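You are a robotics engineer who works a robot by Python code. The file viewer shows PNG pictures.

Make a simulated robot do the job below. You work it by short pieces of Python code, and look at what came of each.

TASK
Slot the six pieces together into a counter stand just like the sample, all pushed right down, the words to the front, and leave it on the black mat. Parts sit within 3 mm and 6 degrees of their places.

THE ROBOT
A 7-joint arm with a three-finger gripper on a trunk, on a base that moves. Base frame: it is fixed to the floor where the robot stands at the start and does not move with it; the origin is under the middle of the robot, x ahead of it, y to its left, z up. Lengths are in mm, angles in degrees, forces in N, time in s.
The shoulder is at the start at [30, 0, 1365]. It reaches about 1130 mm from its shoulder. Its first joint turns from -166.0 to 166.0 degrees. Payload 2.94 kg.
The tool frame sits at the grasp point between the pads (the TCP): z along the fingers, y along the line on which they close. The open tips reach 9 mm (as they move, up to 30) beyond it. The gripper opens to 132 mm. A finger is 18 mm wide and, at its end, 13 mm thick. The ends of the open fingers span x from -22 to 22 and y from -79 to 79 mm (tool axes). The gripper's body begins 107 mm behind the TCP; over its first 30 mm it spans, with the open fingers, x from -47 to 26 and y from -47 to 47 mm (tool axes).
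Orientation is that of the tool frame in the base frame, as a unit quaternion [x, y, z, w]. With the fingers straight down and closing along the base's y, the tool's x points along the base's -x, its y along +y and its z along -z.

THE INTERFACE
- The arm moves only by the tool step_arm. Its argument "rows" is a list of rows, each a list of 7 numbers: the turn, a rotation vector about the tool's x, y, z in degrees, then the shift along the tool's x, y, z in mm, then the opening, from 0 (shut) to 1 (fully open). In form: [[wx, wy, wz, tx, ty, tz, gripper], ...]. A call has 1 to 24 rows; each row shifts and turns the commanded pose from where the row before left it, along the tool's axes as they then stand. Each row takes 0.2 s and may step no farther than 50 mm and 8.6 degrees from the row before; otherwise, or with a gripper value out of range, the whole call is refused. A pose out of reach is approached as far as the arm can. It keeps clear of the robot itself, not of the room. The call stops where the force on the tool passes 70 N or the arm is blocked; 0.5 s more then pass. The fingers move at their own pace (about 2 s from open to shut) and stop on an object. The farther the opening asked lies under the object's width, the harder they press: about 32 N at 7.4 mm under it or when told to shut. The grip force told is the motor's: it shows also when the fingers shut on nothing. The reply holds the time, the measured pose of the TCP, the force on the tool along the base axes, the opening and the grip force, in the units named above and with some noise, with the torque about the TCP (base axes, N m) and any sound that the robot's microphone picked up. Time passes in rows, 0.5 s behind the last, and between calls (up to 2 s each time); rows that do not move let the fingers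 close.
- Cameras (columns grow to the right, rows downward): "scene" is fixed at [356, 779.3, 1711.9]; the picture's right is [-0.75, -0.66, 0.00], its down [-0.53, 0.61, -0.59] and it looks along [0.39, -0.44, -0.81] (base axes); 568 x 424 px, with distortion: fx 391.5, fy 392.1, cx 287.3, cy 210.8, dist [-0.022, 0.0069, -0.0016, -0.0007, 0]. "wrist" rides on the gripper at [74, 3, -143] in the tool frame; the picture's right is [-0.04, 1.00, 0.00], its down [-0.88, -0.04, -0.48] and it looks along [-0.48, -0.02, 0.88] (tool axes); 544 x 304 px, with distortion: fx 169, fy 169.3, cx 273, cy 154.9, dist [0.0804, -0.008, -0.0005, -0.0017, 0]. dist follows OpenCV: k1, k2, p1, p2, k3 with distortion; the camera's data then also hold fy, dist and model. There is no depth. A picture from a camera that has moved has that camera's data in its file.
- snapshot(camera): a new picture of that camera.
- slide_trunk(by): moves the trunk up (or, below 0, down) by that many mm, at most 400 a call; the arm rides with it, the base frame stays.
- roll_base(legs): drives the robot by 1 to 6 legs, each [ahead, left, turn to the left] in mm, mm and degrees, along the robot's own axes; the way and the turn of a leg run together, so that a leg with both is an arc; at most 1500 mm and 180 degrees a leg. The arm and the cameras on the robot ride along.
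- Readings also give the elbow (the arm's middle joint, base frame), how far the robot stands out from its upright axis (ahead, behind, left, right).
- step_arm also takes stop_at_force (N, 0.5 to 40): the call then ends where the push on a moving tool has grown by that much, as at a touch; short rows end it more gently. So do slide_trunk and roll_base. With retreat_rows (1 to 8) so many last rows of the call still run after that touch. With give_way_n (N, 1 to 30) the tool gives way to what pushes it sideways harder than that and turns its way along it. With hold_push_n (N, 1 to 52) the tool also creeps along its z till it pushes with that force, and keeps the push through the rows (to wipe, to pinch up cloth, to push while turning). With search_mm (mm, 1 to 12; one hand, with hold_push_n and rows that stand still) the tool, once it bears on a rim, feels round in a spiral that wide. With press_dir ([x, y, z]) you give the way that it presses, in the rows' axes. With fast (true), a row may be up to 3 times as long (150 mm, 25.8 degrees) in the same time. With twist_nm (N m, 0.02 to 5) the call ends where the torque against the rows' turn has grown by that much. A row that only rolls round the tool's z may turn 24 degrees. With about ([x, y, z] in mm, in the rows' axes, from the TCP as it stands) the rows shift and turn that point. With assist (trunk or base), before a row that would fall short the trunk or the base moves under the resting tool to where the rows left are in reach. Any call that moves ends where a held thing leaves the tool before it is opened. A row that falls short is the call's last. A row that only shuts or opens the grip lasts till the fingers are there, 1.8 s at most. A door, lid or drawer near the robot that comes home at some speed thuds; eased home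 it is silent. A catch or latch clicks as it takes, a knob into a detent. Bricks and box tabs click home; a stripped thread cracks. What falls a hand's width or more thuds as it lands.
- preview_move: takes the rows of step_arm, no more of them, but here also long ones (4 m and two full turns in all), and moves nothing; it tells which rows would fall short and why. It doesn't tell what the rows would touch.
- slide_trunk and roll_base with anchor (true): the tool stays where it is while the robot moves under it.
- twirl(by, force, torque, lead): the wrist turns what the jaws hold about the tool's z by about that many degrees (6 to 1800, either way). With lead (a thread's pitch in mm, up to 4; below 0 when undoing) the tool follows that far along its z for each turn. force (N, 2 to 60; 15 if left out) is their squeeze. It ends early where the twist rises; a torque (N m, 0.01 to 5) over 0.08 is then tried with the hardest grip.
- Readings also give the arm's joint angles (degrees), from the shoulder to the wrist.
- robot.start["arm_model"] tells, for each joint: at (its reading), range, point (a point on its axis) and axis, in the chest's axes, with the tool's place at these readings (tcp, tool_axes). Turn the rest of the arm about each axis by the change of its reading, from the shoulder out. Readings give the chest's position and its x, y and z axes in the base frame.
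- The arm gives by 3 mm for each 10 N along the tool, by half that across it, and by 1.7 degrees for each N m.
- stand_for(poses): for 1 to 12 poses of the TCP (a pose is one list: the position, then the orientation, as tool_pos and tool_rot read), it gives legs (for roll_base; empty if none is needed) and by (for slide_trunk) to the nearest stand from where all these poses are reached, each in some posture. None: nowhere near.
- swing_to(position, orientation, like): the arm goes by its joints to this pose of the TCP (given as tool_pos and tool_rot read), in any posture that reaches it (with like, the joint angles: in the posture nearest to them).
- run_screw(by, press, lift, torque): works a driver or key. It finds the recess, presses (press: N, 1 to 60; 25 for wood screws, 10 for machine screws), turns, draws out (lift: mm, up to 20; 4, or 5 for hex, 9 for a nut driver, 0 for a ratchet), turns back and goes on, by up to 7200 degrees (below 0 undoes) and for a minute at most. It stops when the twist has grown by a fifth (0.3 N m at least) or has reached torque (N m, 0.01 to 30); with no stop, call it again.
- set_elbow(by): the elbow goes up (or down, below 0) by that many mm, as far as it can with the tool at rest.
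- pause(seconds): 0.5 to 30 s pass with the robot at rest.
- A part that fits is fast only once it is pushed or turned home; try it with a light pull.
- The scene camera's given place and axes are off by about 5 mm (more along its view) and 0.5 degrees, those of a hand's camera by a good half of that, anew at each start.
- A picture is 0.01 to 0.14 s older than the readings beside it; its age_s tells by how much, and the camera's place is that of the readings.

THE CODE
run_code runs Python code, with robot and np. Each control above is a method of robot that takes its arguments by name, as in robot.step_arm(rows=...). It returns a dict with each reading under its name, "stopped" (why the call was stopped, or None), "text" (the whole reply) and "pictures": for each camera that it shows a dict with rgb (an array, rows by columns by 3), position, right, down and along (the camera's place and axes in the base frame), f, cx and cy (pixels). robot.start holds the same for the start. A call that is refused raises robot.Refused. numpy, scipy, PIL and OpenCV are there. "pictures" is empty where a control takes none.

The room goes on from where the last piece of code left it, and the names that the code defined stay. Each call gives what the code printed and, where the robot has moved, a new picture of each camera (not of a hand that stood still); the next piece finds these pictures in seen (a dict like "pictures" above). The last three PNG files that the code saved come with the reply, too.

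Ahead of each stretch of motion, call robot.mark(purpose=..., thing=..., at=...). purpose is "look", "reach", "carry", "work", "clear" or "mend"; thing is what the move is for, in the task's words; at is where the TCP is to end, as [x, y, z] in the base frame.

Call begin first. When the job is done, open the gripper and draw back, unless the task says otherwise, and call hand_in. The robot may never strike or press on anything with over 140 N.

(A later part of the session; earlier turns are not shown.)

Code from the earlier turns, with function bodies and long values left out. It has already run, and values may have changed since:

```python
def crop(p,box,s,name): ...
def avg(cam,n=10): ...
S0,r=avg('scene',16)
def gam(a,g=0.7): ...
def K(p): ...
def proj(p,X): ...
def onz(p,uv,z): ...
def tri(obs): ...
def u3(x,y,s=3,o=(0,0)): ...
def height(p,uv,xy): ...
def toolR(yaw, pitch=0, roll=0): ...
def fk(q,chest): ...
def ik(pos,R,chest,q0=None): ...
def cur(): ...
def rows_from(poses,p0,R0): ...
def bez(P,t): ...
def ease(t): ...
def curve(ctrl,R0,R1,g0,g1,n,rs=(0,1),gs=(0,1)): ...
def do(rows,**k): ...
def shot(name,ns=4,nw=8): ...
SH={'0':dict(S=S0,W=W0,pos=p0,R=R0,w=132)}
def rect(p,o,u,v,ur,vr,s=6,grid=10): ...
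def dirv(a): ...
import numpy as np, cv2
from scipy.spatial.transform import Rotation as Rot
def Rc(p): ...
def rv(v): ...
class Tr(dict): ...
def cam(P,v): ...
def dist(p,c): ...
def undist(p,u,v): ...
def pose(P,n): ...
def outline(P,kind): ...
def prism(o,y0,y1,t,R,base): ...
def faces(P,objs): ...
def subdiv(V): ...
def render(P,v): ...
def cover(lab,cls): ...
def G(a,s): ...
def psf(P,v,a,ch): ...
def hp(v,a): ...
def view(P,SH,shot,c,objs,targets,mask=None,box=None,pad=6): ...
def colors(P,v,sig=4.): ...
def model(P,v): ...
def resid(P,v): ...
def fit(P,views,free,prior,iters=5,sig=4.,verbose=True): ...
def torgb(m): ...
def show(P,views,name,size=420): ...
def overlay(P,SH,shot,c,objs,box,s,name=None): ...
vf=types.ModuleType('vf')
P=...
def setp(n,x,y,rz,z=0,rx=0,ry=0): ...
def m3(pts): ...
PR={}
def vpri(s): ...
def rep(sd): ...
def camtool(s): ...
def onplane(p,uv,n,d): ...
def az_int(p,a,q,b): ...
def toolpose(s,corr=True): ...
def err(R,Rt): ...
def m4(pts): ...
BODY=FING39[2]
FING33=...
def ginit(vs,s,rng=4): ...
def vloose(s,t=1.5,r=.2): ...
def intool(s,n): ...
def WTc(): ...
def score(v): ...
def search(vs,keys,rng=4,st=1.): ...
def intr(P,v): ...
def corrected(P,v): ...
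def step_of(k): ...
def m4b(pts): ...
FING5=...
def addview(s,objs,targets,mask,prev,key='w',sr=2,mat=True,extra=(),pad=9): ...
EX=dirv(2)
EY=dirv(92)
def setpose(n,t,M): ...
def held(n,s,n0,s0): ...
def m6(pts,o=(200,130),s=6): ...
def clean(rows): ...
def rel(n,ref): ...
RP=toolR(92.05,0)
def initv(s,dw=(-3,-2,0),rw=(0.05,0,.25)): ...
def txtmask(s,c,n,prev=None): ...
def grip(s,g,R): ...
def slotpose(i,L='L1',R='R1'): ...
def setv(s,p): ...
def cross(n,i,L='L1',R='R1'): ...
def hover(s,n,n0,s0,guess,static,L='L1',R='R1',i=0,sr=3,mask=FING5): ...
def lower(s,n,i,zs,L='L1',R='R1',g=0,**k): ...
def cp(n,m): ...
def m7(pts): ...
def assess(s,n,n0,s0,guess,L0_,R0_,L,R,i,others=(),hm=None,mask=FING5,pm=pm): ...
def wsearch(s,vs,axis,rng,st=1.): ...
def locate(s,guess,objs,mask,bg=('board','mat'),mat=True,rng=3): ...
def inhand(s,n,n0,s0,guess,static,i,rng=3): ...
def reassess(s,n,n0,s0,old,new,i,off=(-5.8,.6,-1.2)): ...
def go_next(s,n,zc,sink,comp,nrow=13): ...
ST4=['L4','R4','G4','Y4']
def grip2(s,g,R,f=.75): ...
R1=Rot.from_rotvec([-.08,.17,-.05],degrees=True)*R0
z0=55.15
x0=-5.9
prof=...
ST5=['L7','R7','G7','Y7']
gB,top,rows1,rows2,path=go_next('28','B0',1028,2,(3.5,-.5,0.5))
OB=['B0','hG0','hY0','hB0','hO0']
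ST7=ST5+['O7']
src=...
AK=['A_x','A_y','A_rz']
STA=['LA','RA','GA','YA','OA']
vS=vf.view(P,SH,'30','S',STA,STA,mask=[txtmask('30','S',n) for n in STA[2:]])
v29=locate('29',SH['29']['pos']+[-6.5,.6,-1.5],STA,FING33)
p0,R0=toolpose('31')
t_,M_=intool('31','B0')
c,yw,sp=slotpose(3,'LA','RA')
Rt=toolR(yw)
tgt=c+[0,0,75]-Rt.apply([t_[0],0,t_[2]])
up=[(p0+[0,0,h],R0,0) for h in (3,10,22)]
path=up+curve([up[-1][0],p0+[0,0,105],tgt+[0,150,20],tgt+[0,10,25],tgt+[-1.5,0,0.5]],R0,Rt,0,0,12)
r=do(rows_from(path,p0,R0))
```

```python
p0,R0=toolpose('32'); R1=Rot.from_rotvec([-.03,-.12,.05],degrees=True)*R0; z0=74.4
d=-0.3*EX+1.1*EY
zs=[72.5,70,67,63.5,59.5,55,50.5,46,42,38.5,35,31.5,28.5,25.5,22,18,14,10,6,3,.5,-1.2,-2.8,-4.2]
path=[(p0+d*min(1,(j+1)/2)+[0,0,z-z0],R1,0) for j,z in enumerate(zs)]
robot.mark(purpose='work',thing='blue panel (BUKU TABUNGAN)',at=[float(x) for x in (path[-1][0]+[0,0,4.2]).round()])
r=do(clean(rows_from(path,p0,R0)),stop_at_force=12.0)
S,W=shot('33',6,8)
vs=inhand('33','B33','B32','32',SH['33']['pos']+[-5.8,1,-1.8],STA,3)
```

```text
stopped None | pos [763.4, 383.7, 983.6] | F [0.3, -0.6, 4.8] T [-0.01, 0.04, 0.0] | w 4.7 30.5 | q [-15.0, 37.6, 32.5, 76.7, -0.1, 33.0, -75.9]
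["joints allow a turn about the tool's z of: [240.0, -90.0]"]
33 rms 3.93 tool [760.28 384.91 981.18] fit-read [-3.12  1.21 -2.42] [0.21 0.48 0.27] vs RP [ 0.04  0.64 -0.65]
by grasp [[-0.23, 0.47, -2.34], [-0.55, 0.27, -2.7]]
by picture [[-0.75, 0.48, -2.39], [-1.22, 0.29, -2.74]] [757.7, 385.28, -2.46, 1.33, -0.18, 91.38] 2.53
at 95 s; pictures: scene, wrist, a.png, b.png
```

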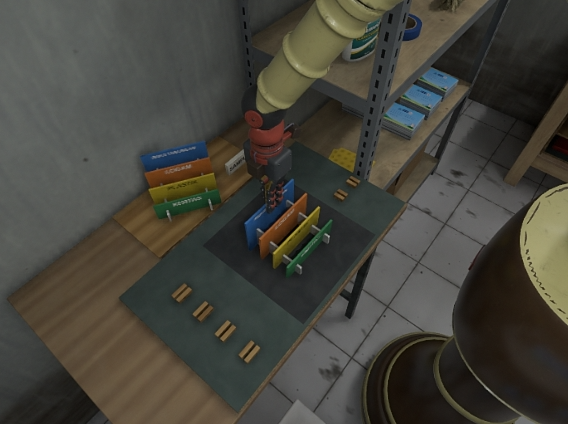

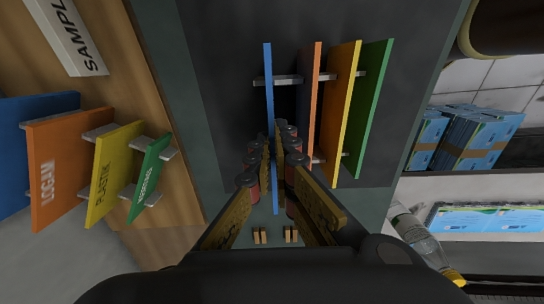

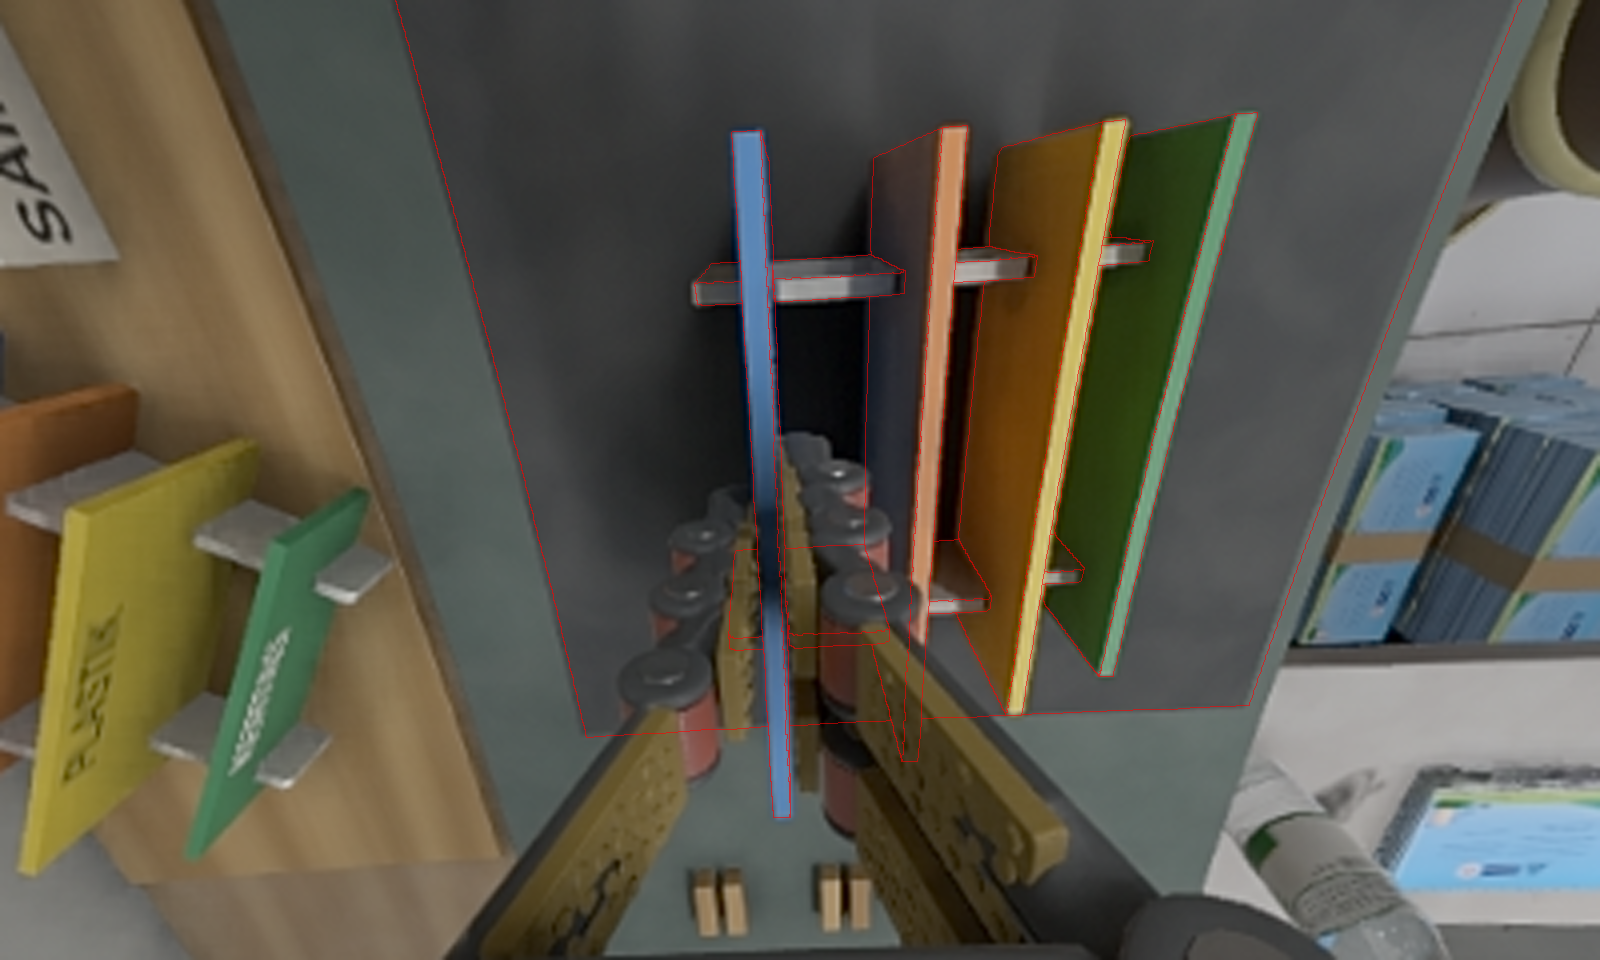

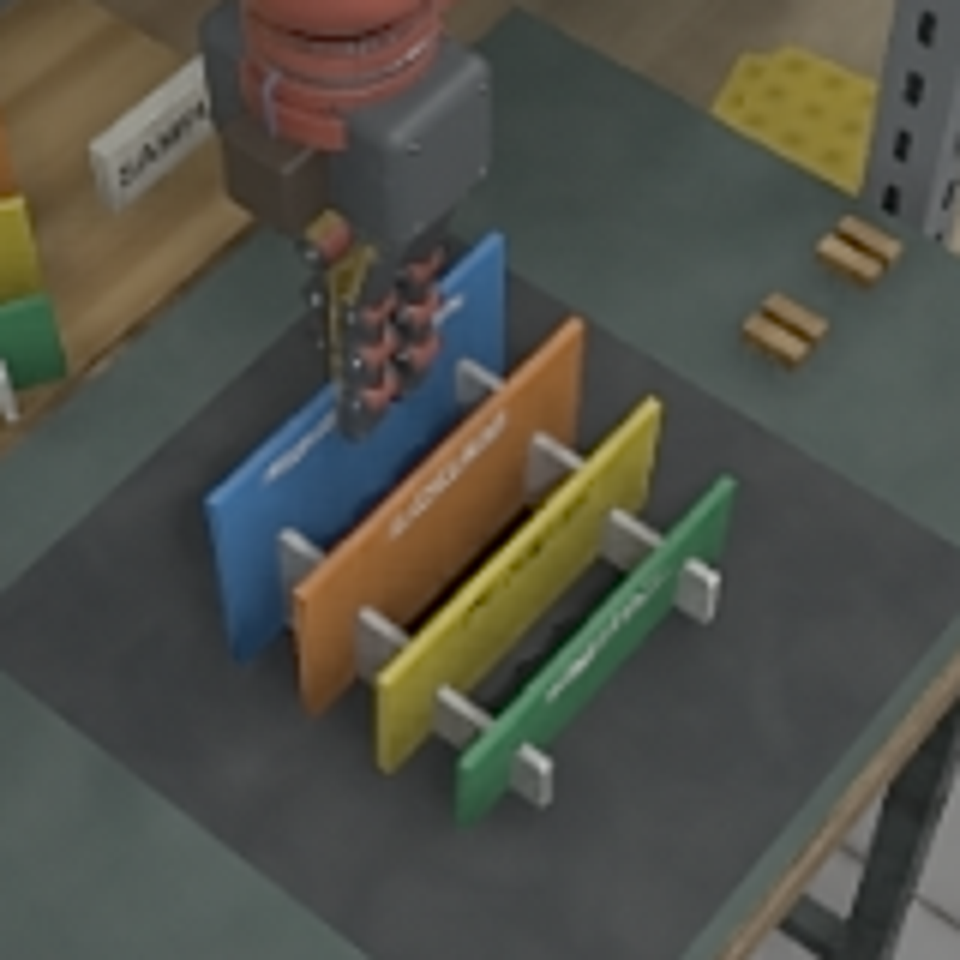

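```python
cp('F','A'); P['F_x']-=1.5; STF=[k+'F' for k in 'LRGYOB']; FK=['F_x','F_y','F_rz']
hm=m6([(200,0),(500,0),(500,215),(445,290),(440,380),(380,440),(335,440),(300,300)],(210,140))
vS=vf.view(P,SH,'33','S',STF,STF,mask=[hm]+[txtmask('33','S',n) for n in STF[2:]])
rep(vf.fit(P,[vS],FK+[n+'_rx' for n in STF[2:]],PR,iters=6,sig=12,verbose=False))
vs=locate('33',SH['33']['pos']+[-5.8,1,-1.5],STF,FING5,rng=2)
ks=[n+'_'+a for n in STF for a in vf.A6]
for k in ks: PR[k]=(0,2)
vf.fit(P,[vS]+vs,FK+ks+vloose('33',15,.4),PR,iters=6,sig=12,verbose=False)
print([round(P[k],2) for k in FK])
for n in STF: print(n,[round(P[n+'_'+a],2) for a in vf.A6])
```

```text
F_x 696.29±0.08; F_y 383.59±0.05; F_rz 1.72±0.03; GF_rx -0.78±0.12; YF_rx -1.15±0.07; OF_rx -0.85±0.07; BF_rx 0.08±0.09
33 rms 3.24 tool [756.45 385.41 982.64] fit-read [-6.95  1.71 -0.96] [ 0.15 -0.16  0.42] vs RP [-0.01 -0.   -0.5 ]
[696.56, 383.16, 1.82]
LF [0.13, 0.18, -0.9, 0.26, -0.05, 0.05]
RF [0.62, -0.05, -1.36, 0.12, -0.21, 0.15]
GF [-0.63, -0.3, -0.24, -0.44, -0.16, -0.14]
YF [0.33, -0.15, 0.18, -1.73, -0.12, -0.18]
OF [0.68, -0.13, -0.33, -1.36, -0.1, -0.16]
BF [-0.85, 0.17, -2.35, 0.66, -0.22, -0.48]
at 95 s; pictures: none, as the robot has not moved
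```

```python
p0,R0=toolpose('33'); pc=p0-[0,0,1.5]; end=np.array([665,365,1130.])
lift=[(pc,R0,.2)]+[(p0+[0,0,h],R0,.2) for h in (5,20,42)]; top=lift[-1][0]
path=lift+curve([top,top+[0,0,70],end],R0,R0,.2,1,8,gs=(0,.8))
rows=clean(rows_from(path,pc,R0))
robot.mark(purpose='clear',thing='counter stand',at=[float(x) for x in end])
r=do(rows)
S,W=shot('34',10,10)
for n in STF:
    for a in vf.A6: P[n+'_'+a]=0. if a!='rx' else P[n+'_rx']*.5
hm=[]
vS=vf.view(P,SH,'34','S',STF,STF,mask=[txtmask('34','S',n) for n in STF[2:]])
crop(gam(S['f32']),(120,110,400,330),5,'a.png')
crop(gam(W['f32']),(0,0,544,304),3,'b.png')
```

```text
stopped None | pos [671.6, 363.9, 1131.3] | F [0.3, -0.1, -0.4] T [-0.02, 0.01, -0.02] | w 131.7 0.0 | q [-15.6, 13.9, 32.9, 95.5, -0.3, 37.6, -75.2]
["joints allow a turn about the tool's z of: [240.0, -90.0]"]
at 99 s; pictures: scene, wrist, a.png, b.png
```

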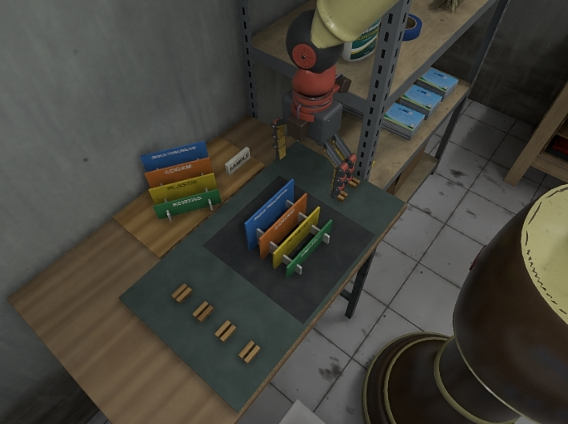

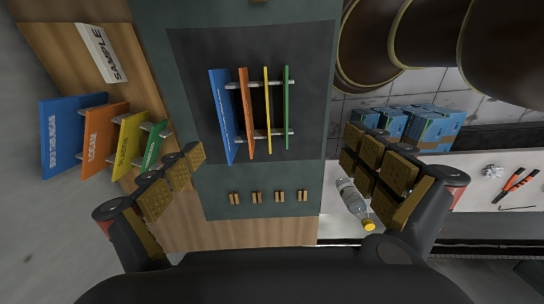

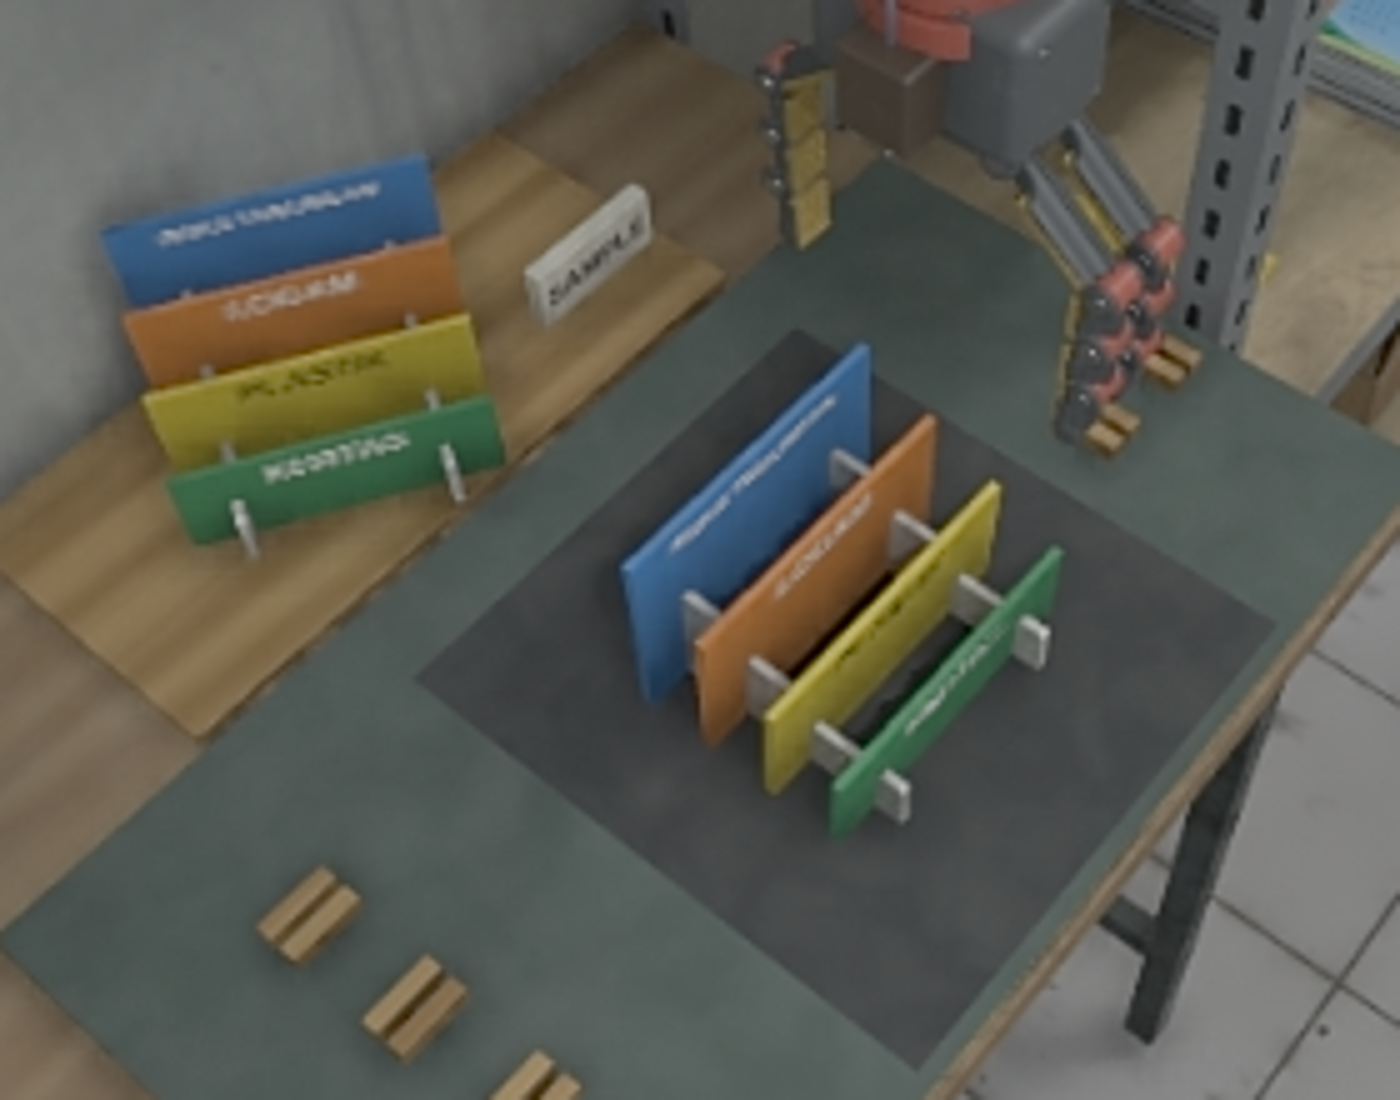

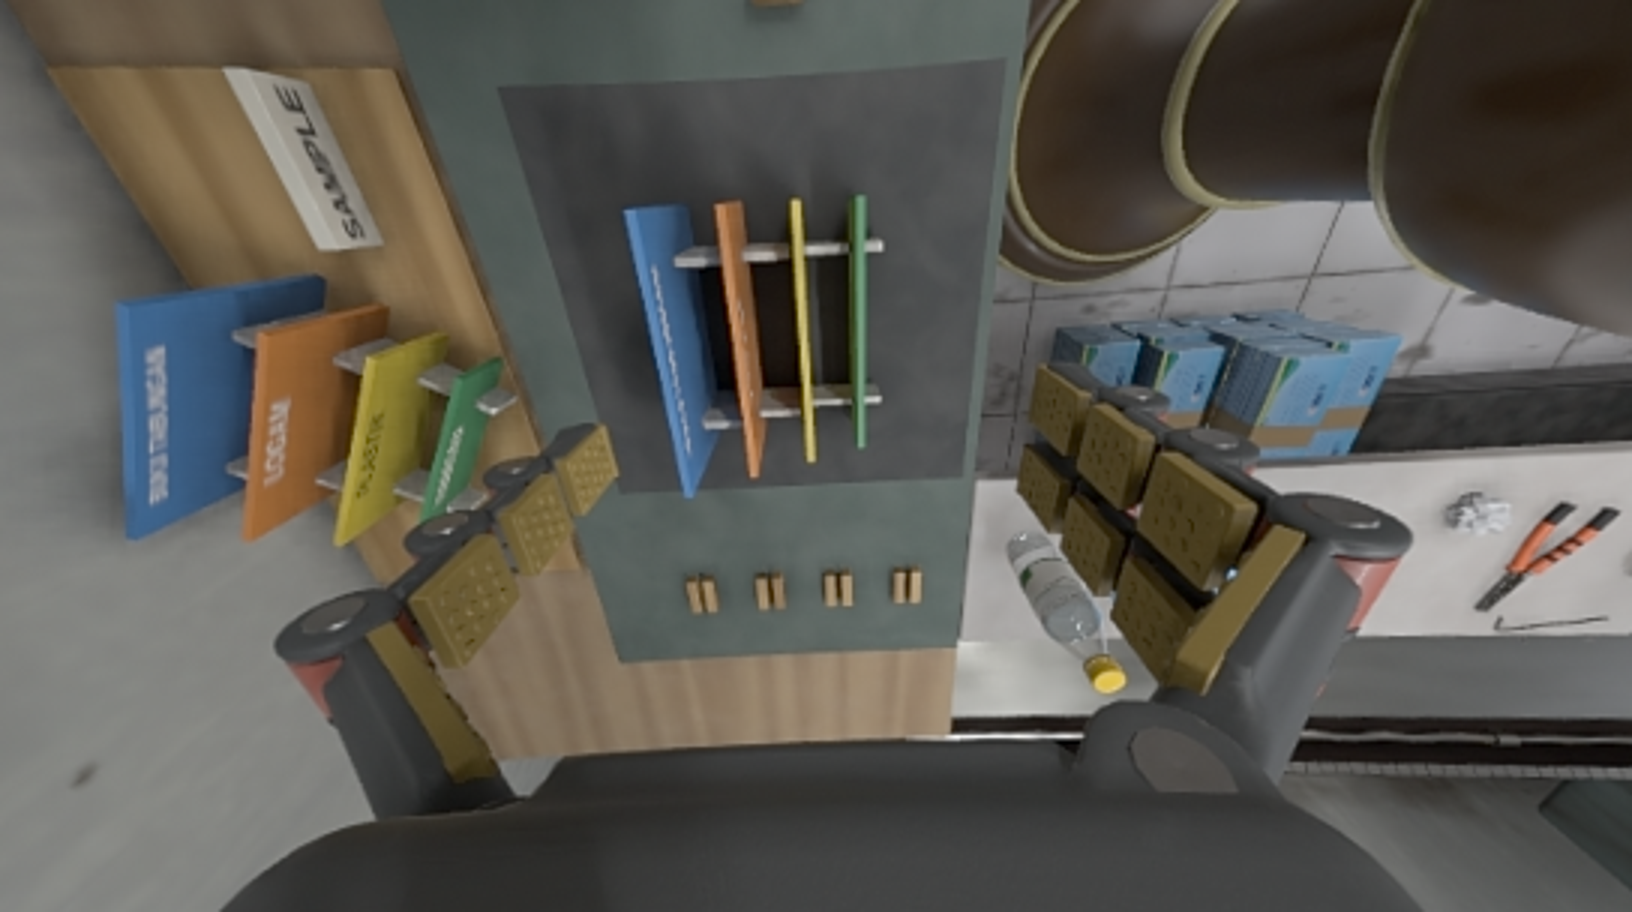

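```python
FO=[m3([(545,420),(612,415),(625,480),(520,660),(270,680),(270,610),(480,460)]),BODY]
vs=locate('34',SH['34']['pos']+[-6,1,-1.8],STF+['hB0','hY0','hG0','hO0'],FO,rng=3)
vf.fit(P,[vS]+vs,FK+[n+'_rx' for n in STF[2:]]+vloose('34',15,.4),PR,iters=5,sig=12,verbose=False)
vf.fit(P,[vS]+vs,FK+ks+vloose('34',15,.4),PR,iters=5,sig=12,verbose=False)
print([round(P[k],2) for k in FK])
for n in STF: print(n,[round(P[n+'_'+a],2) for a in vf.A6])
# the same nominal model laid over the sample
Sc=vf.corrected(P,vS); Wc=vf.corrected(P,vs[0])
a_=tri([(Sc,u3(105,232,5,(120,110))),(Wc,u3(132,538))])[0]; b_=tri([(Sc,u3(426,156,5,(120,110))),(Wc,u3(122,302))])[0]
yw=np.degrees(np.arctan2((a_-b_)[1],(a_-b_)[0]))-90; c=(a_+b_)/2-60*dirv(yw); setp('S',c[0],c[1],yw,z=c[2]-P['HB']-P['Z'])
STS=[k+'S' for k in 'LRGYOB']
v1=vf.view(P,SH,'34','S',STS,STS); v2=vf.view(P,SH,'34','W',STS,STS,mask=FO)
rep(vf.fit(P,[v1,v2],['S_x','S_y','S_z','S_rz'],PR,iters=7,sig=15,verbose=False))
vf.overlay(P,SH,'34','W',STS+STF,(25,50,310,195),6,'a.png')
d=np.abs(SH['34']['S']['f32']/SH['34']['S']['f32'][:120,:200].mean()*S0['f32'][:120,:200].mean()-S0['f32']).max(2)
crop(np.clip(d*5,0,255).astype(np.uint8),(0,0,568,424),2,'b.png')
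```

```text
34 rms 4.18 tool [ 666.99  363.82 1130.32] fit-read [-4.61 -0.08 -0.98] [0.11 0.1  0.33] vs RP [-0.14  0.34 -0.42]
[696.79, 383.19, 1.67]
LF [-0.87, 0.64, -0.46, 0.58, 0.04, 0.28]
RF [-0.5, 0.24, -0.35, -0.13, -0.09, 0.09]
GF [0.21, -0.33, -0.02, -1.37, 0.11, -0.14]
YF [-0.27, 0.08, -0.25, -1.21, 0.13, -0.06]
OF [0.64, -0.01, -1.13, -1.13, -0.12, -0.11]
BF [-0.33, 0.57, -1.19, 0.35, -0.17, 0.04]
S_x 1016.47±0.07; S_y 453.42±0.05; S_z -7.99±0.08; S_rz -30.08±0.03
at 99 s; pictures: a.png, b.png
```

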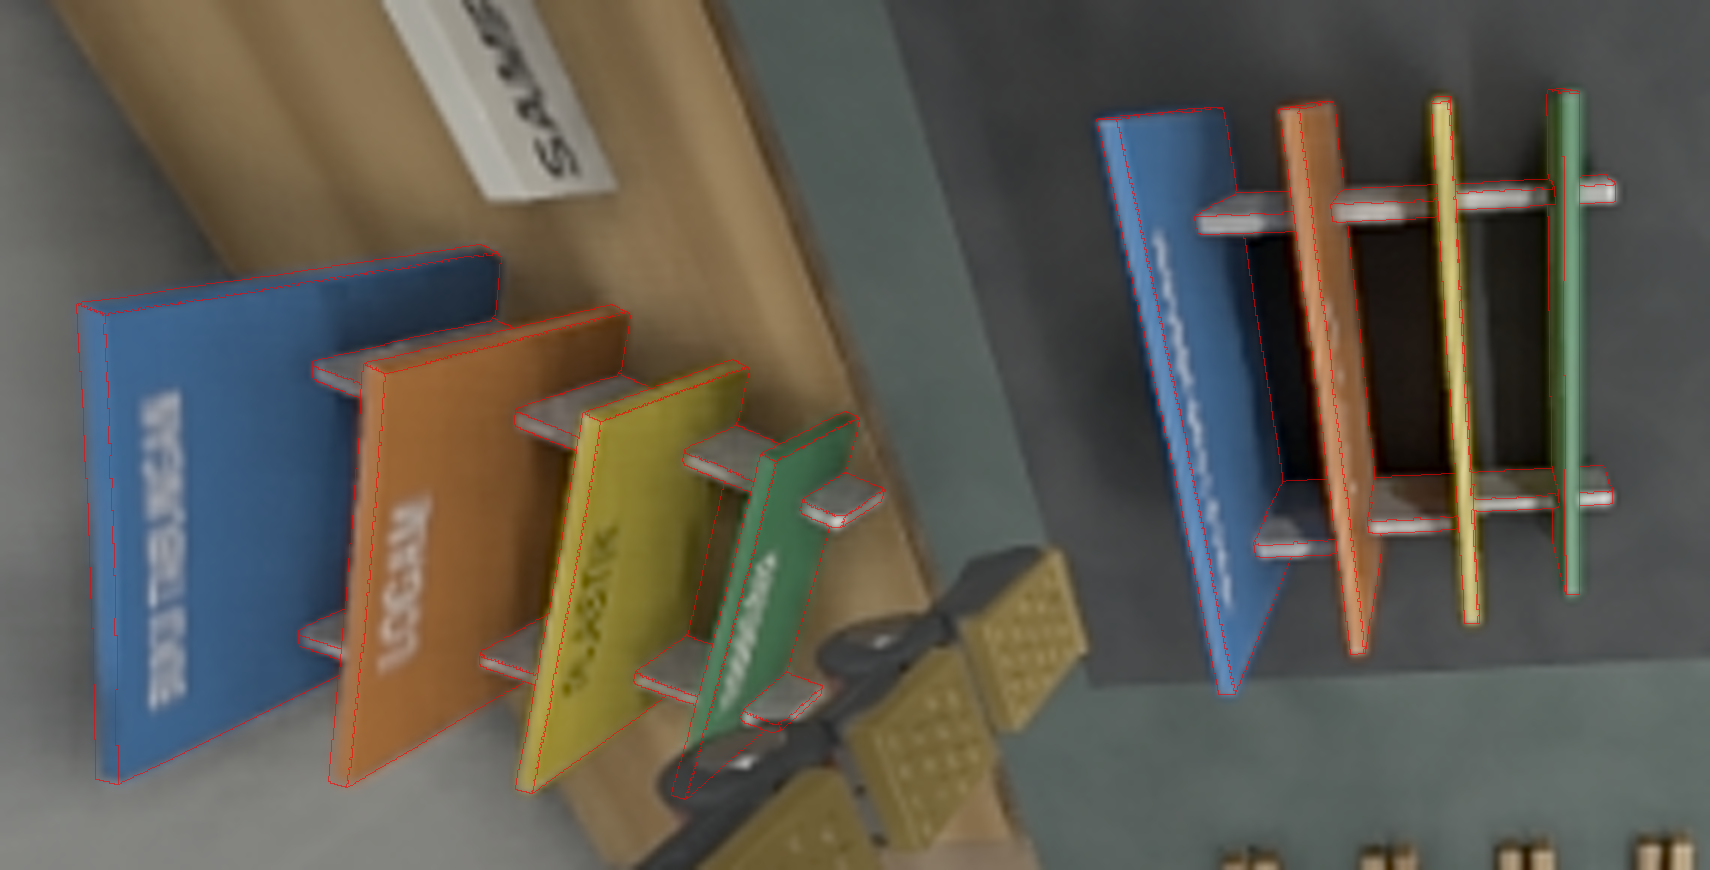

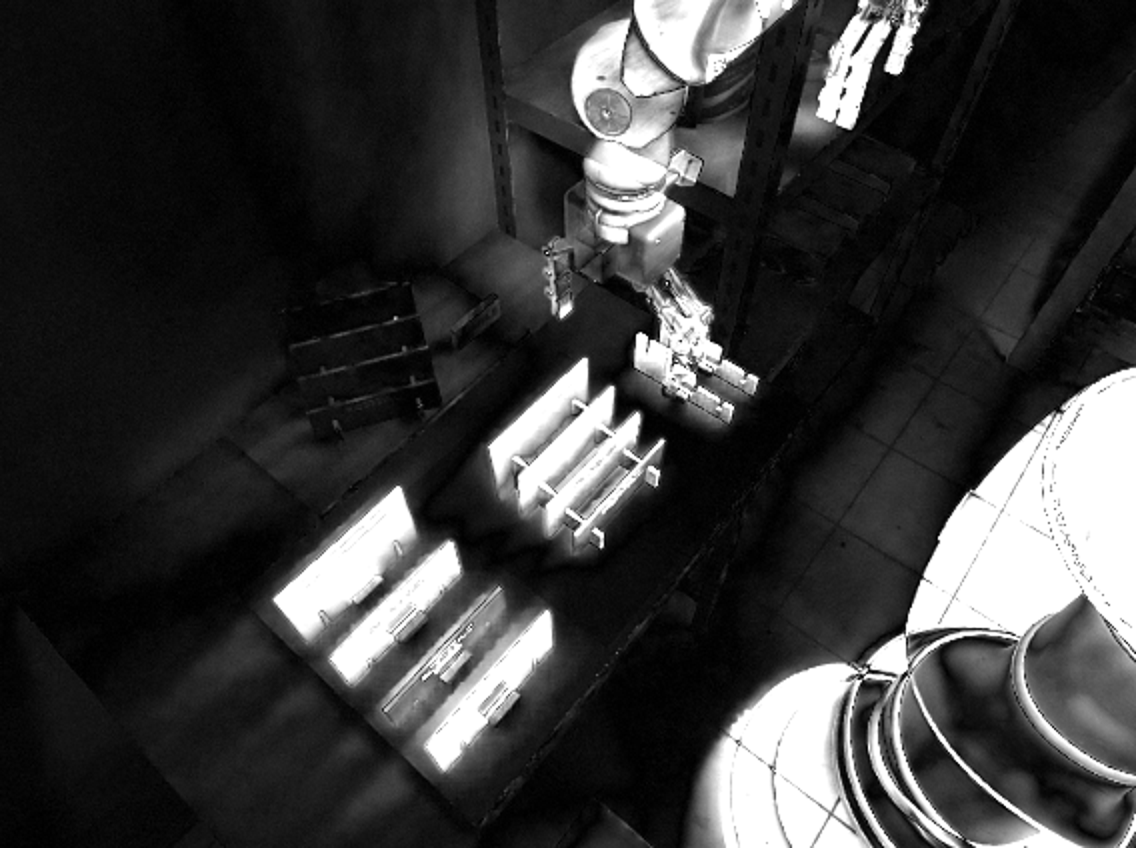

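Request:
hand_in()

```text
Handed in.
```

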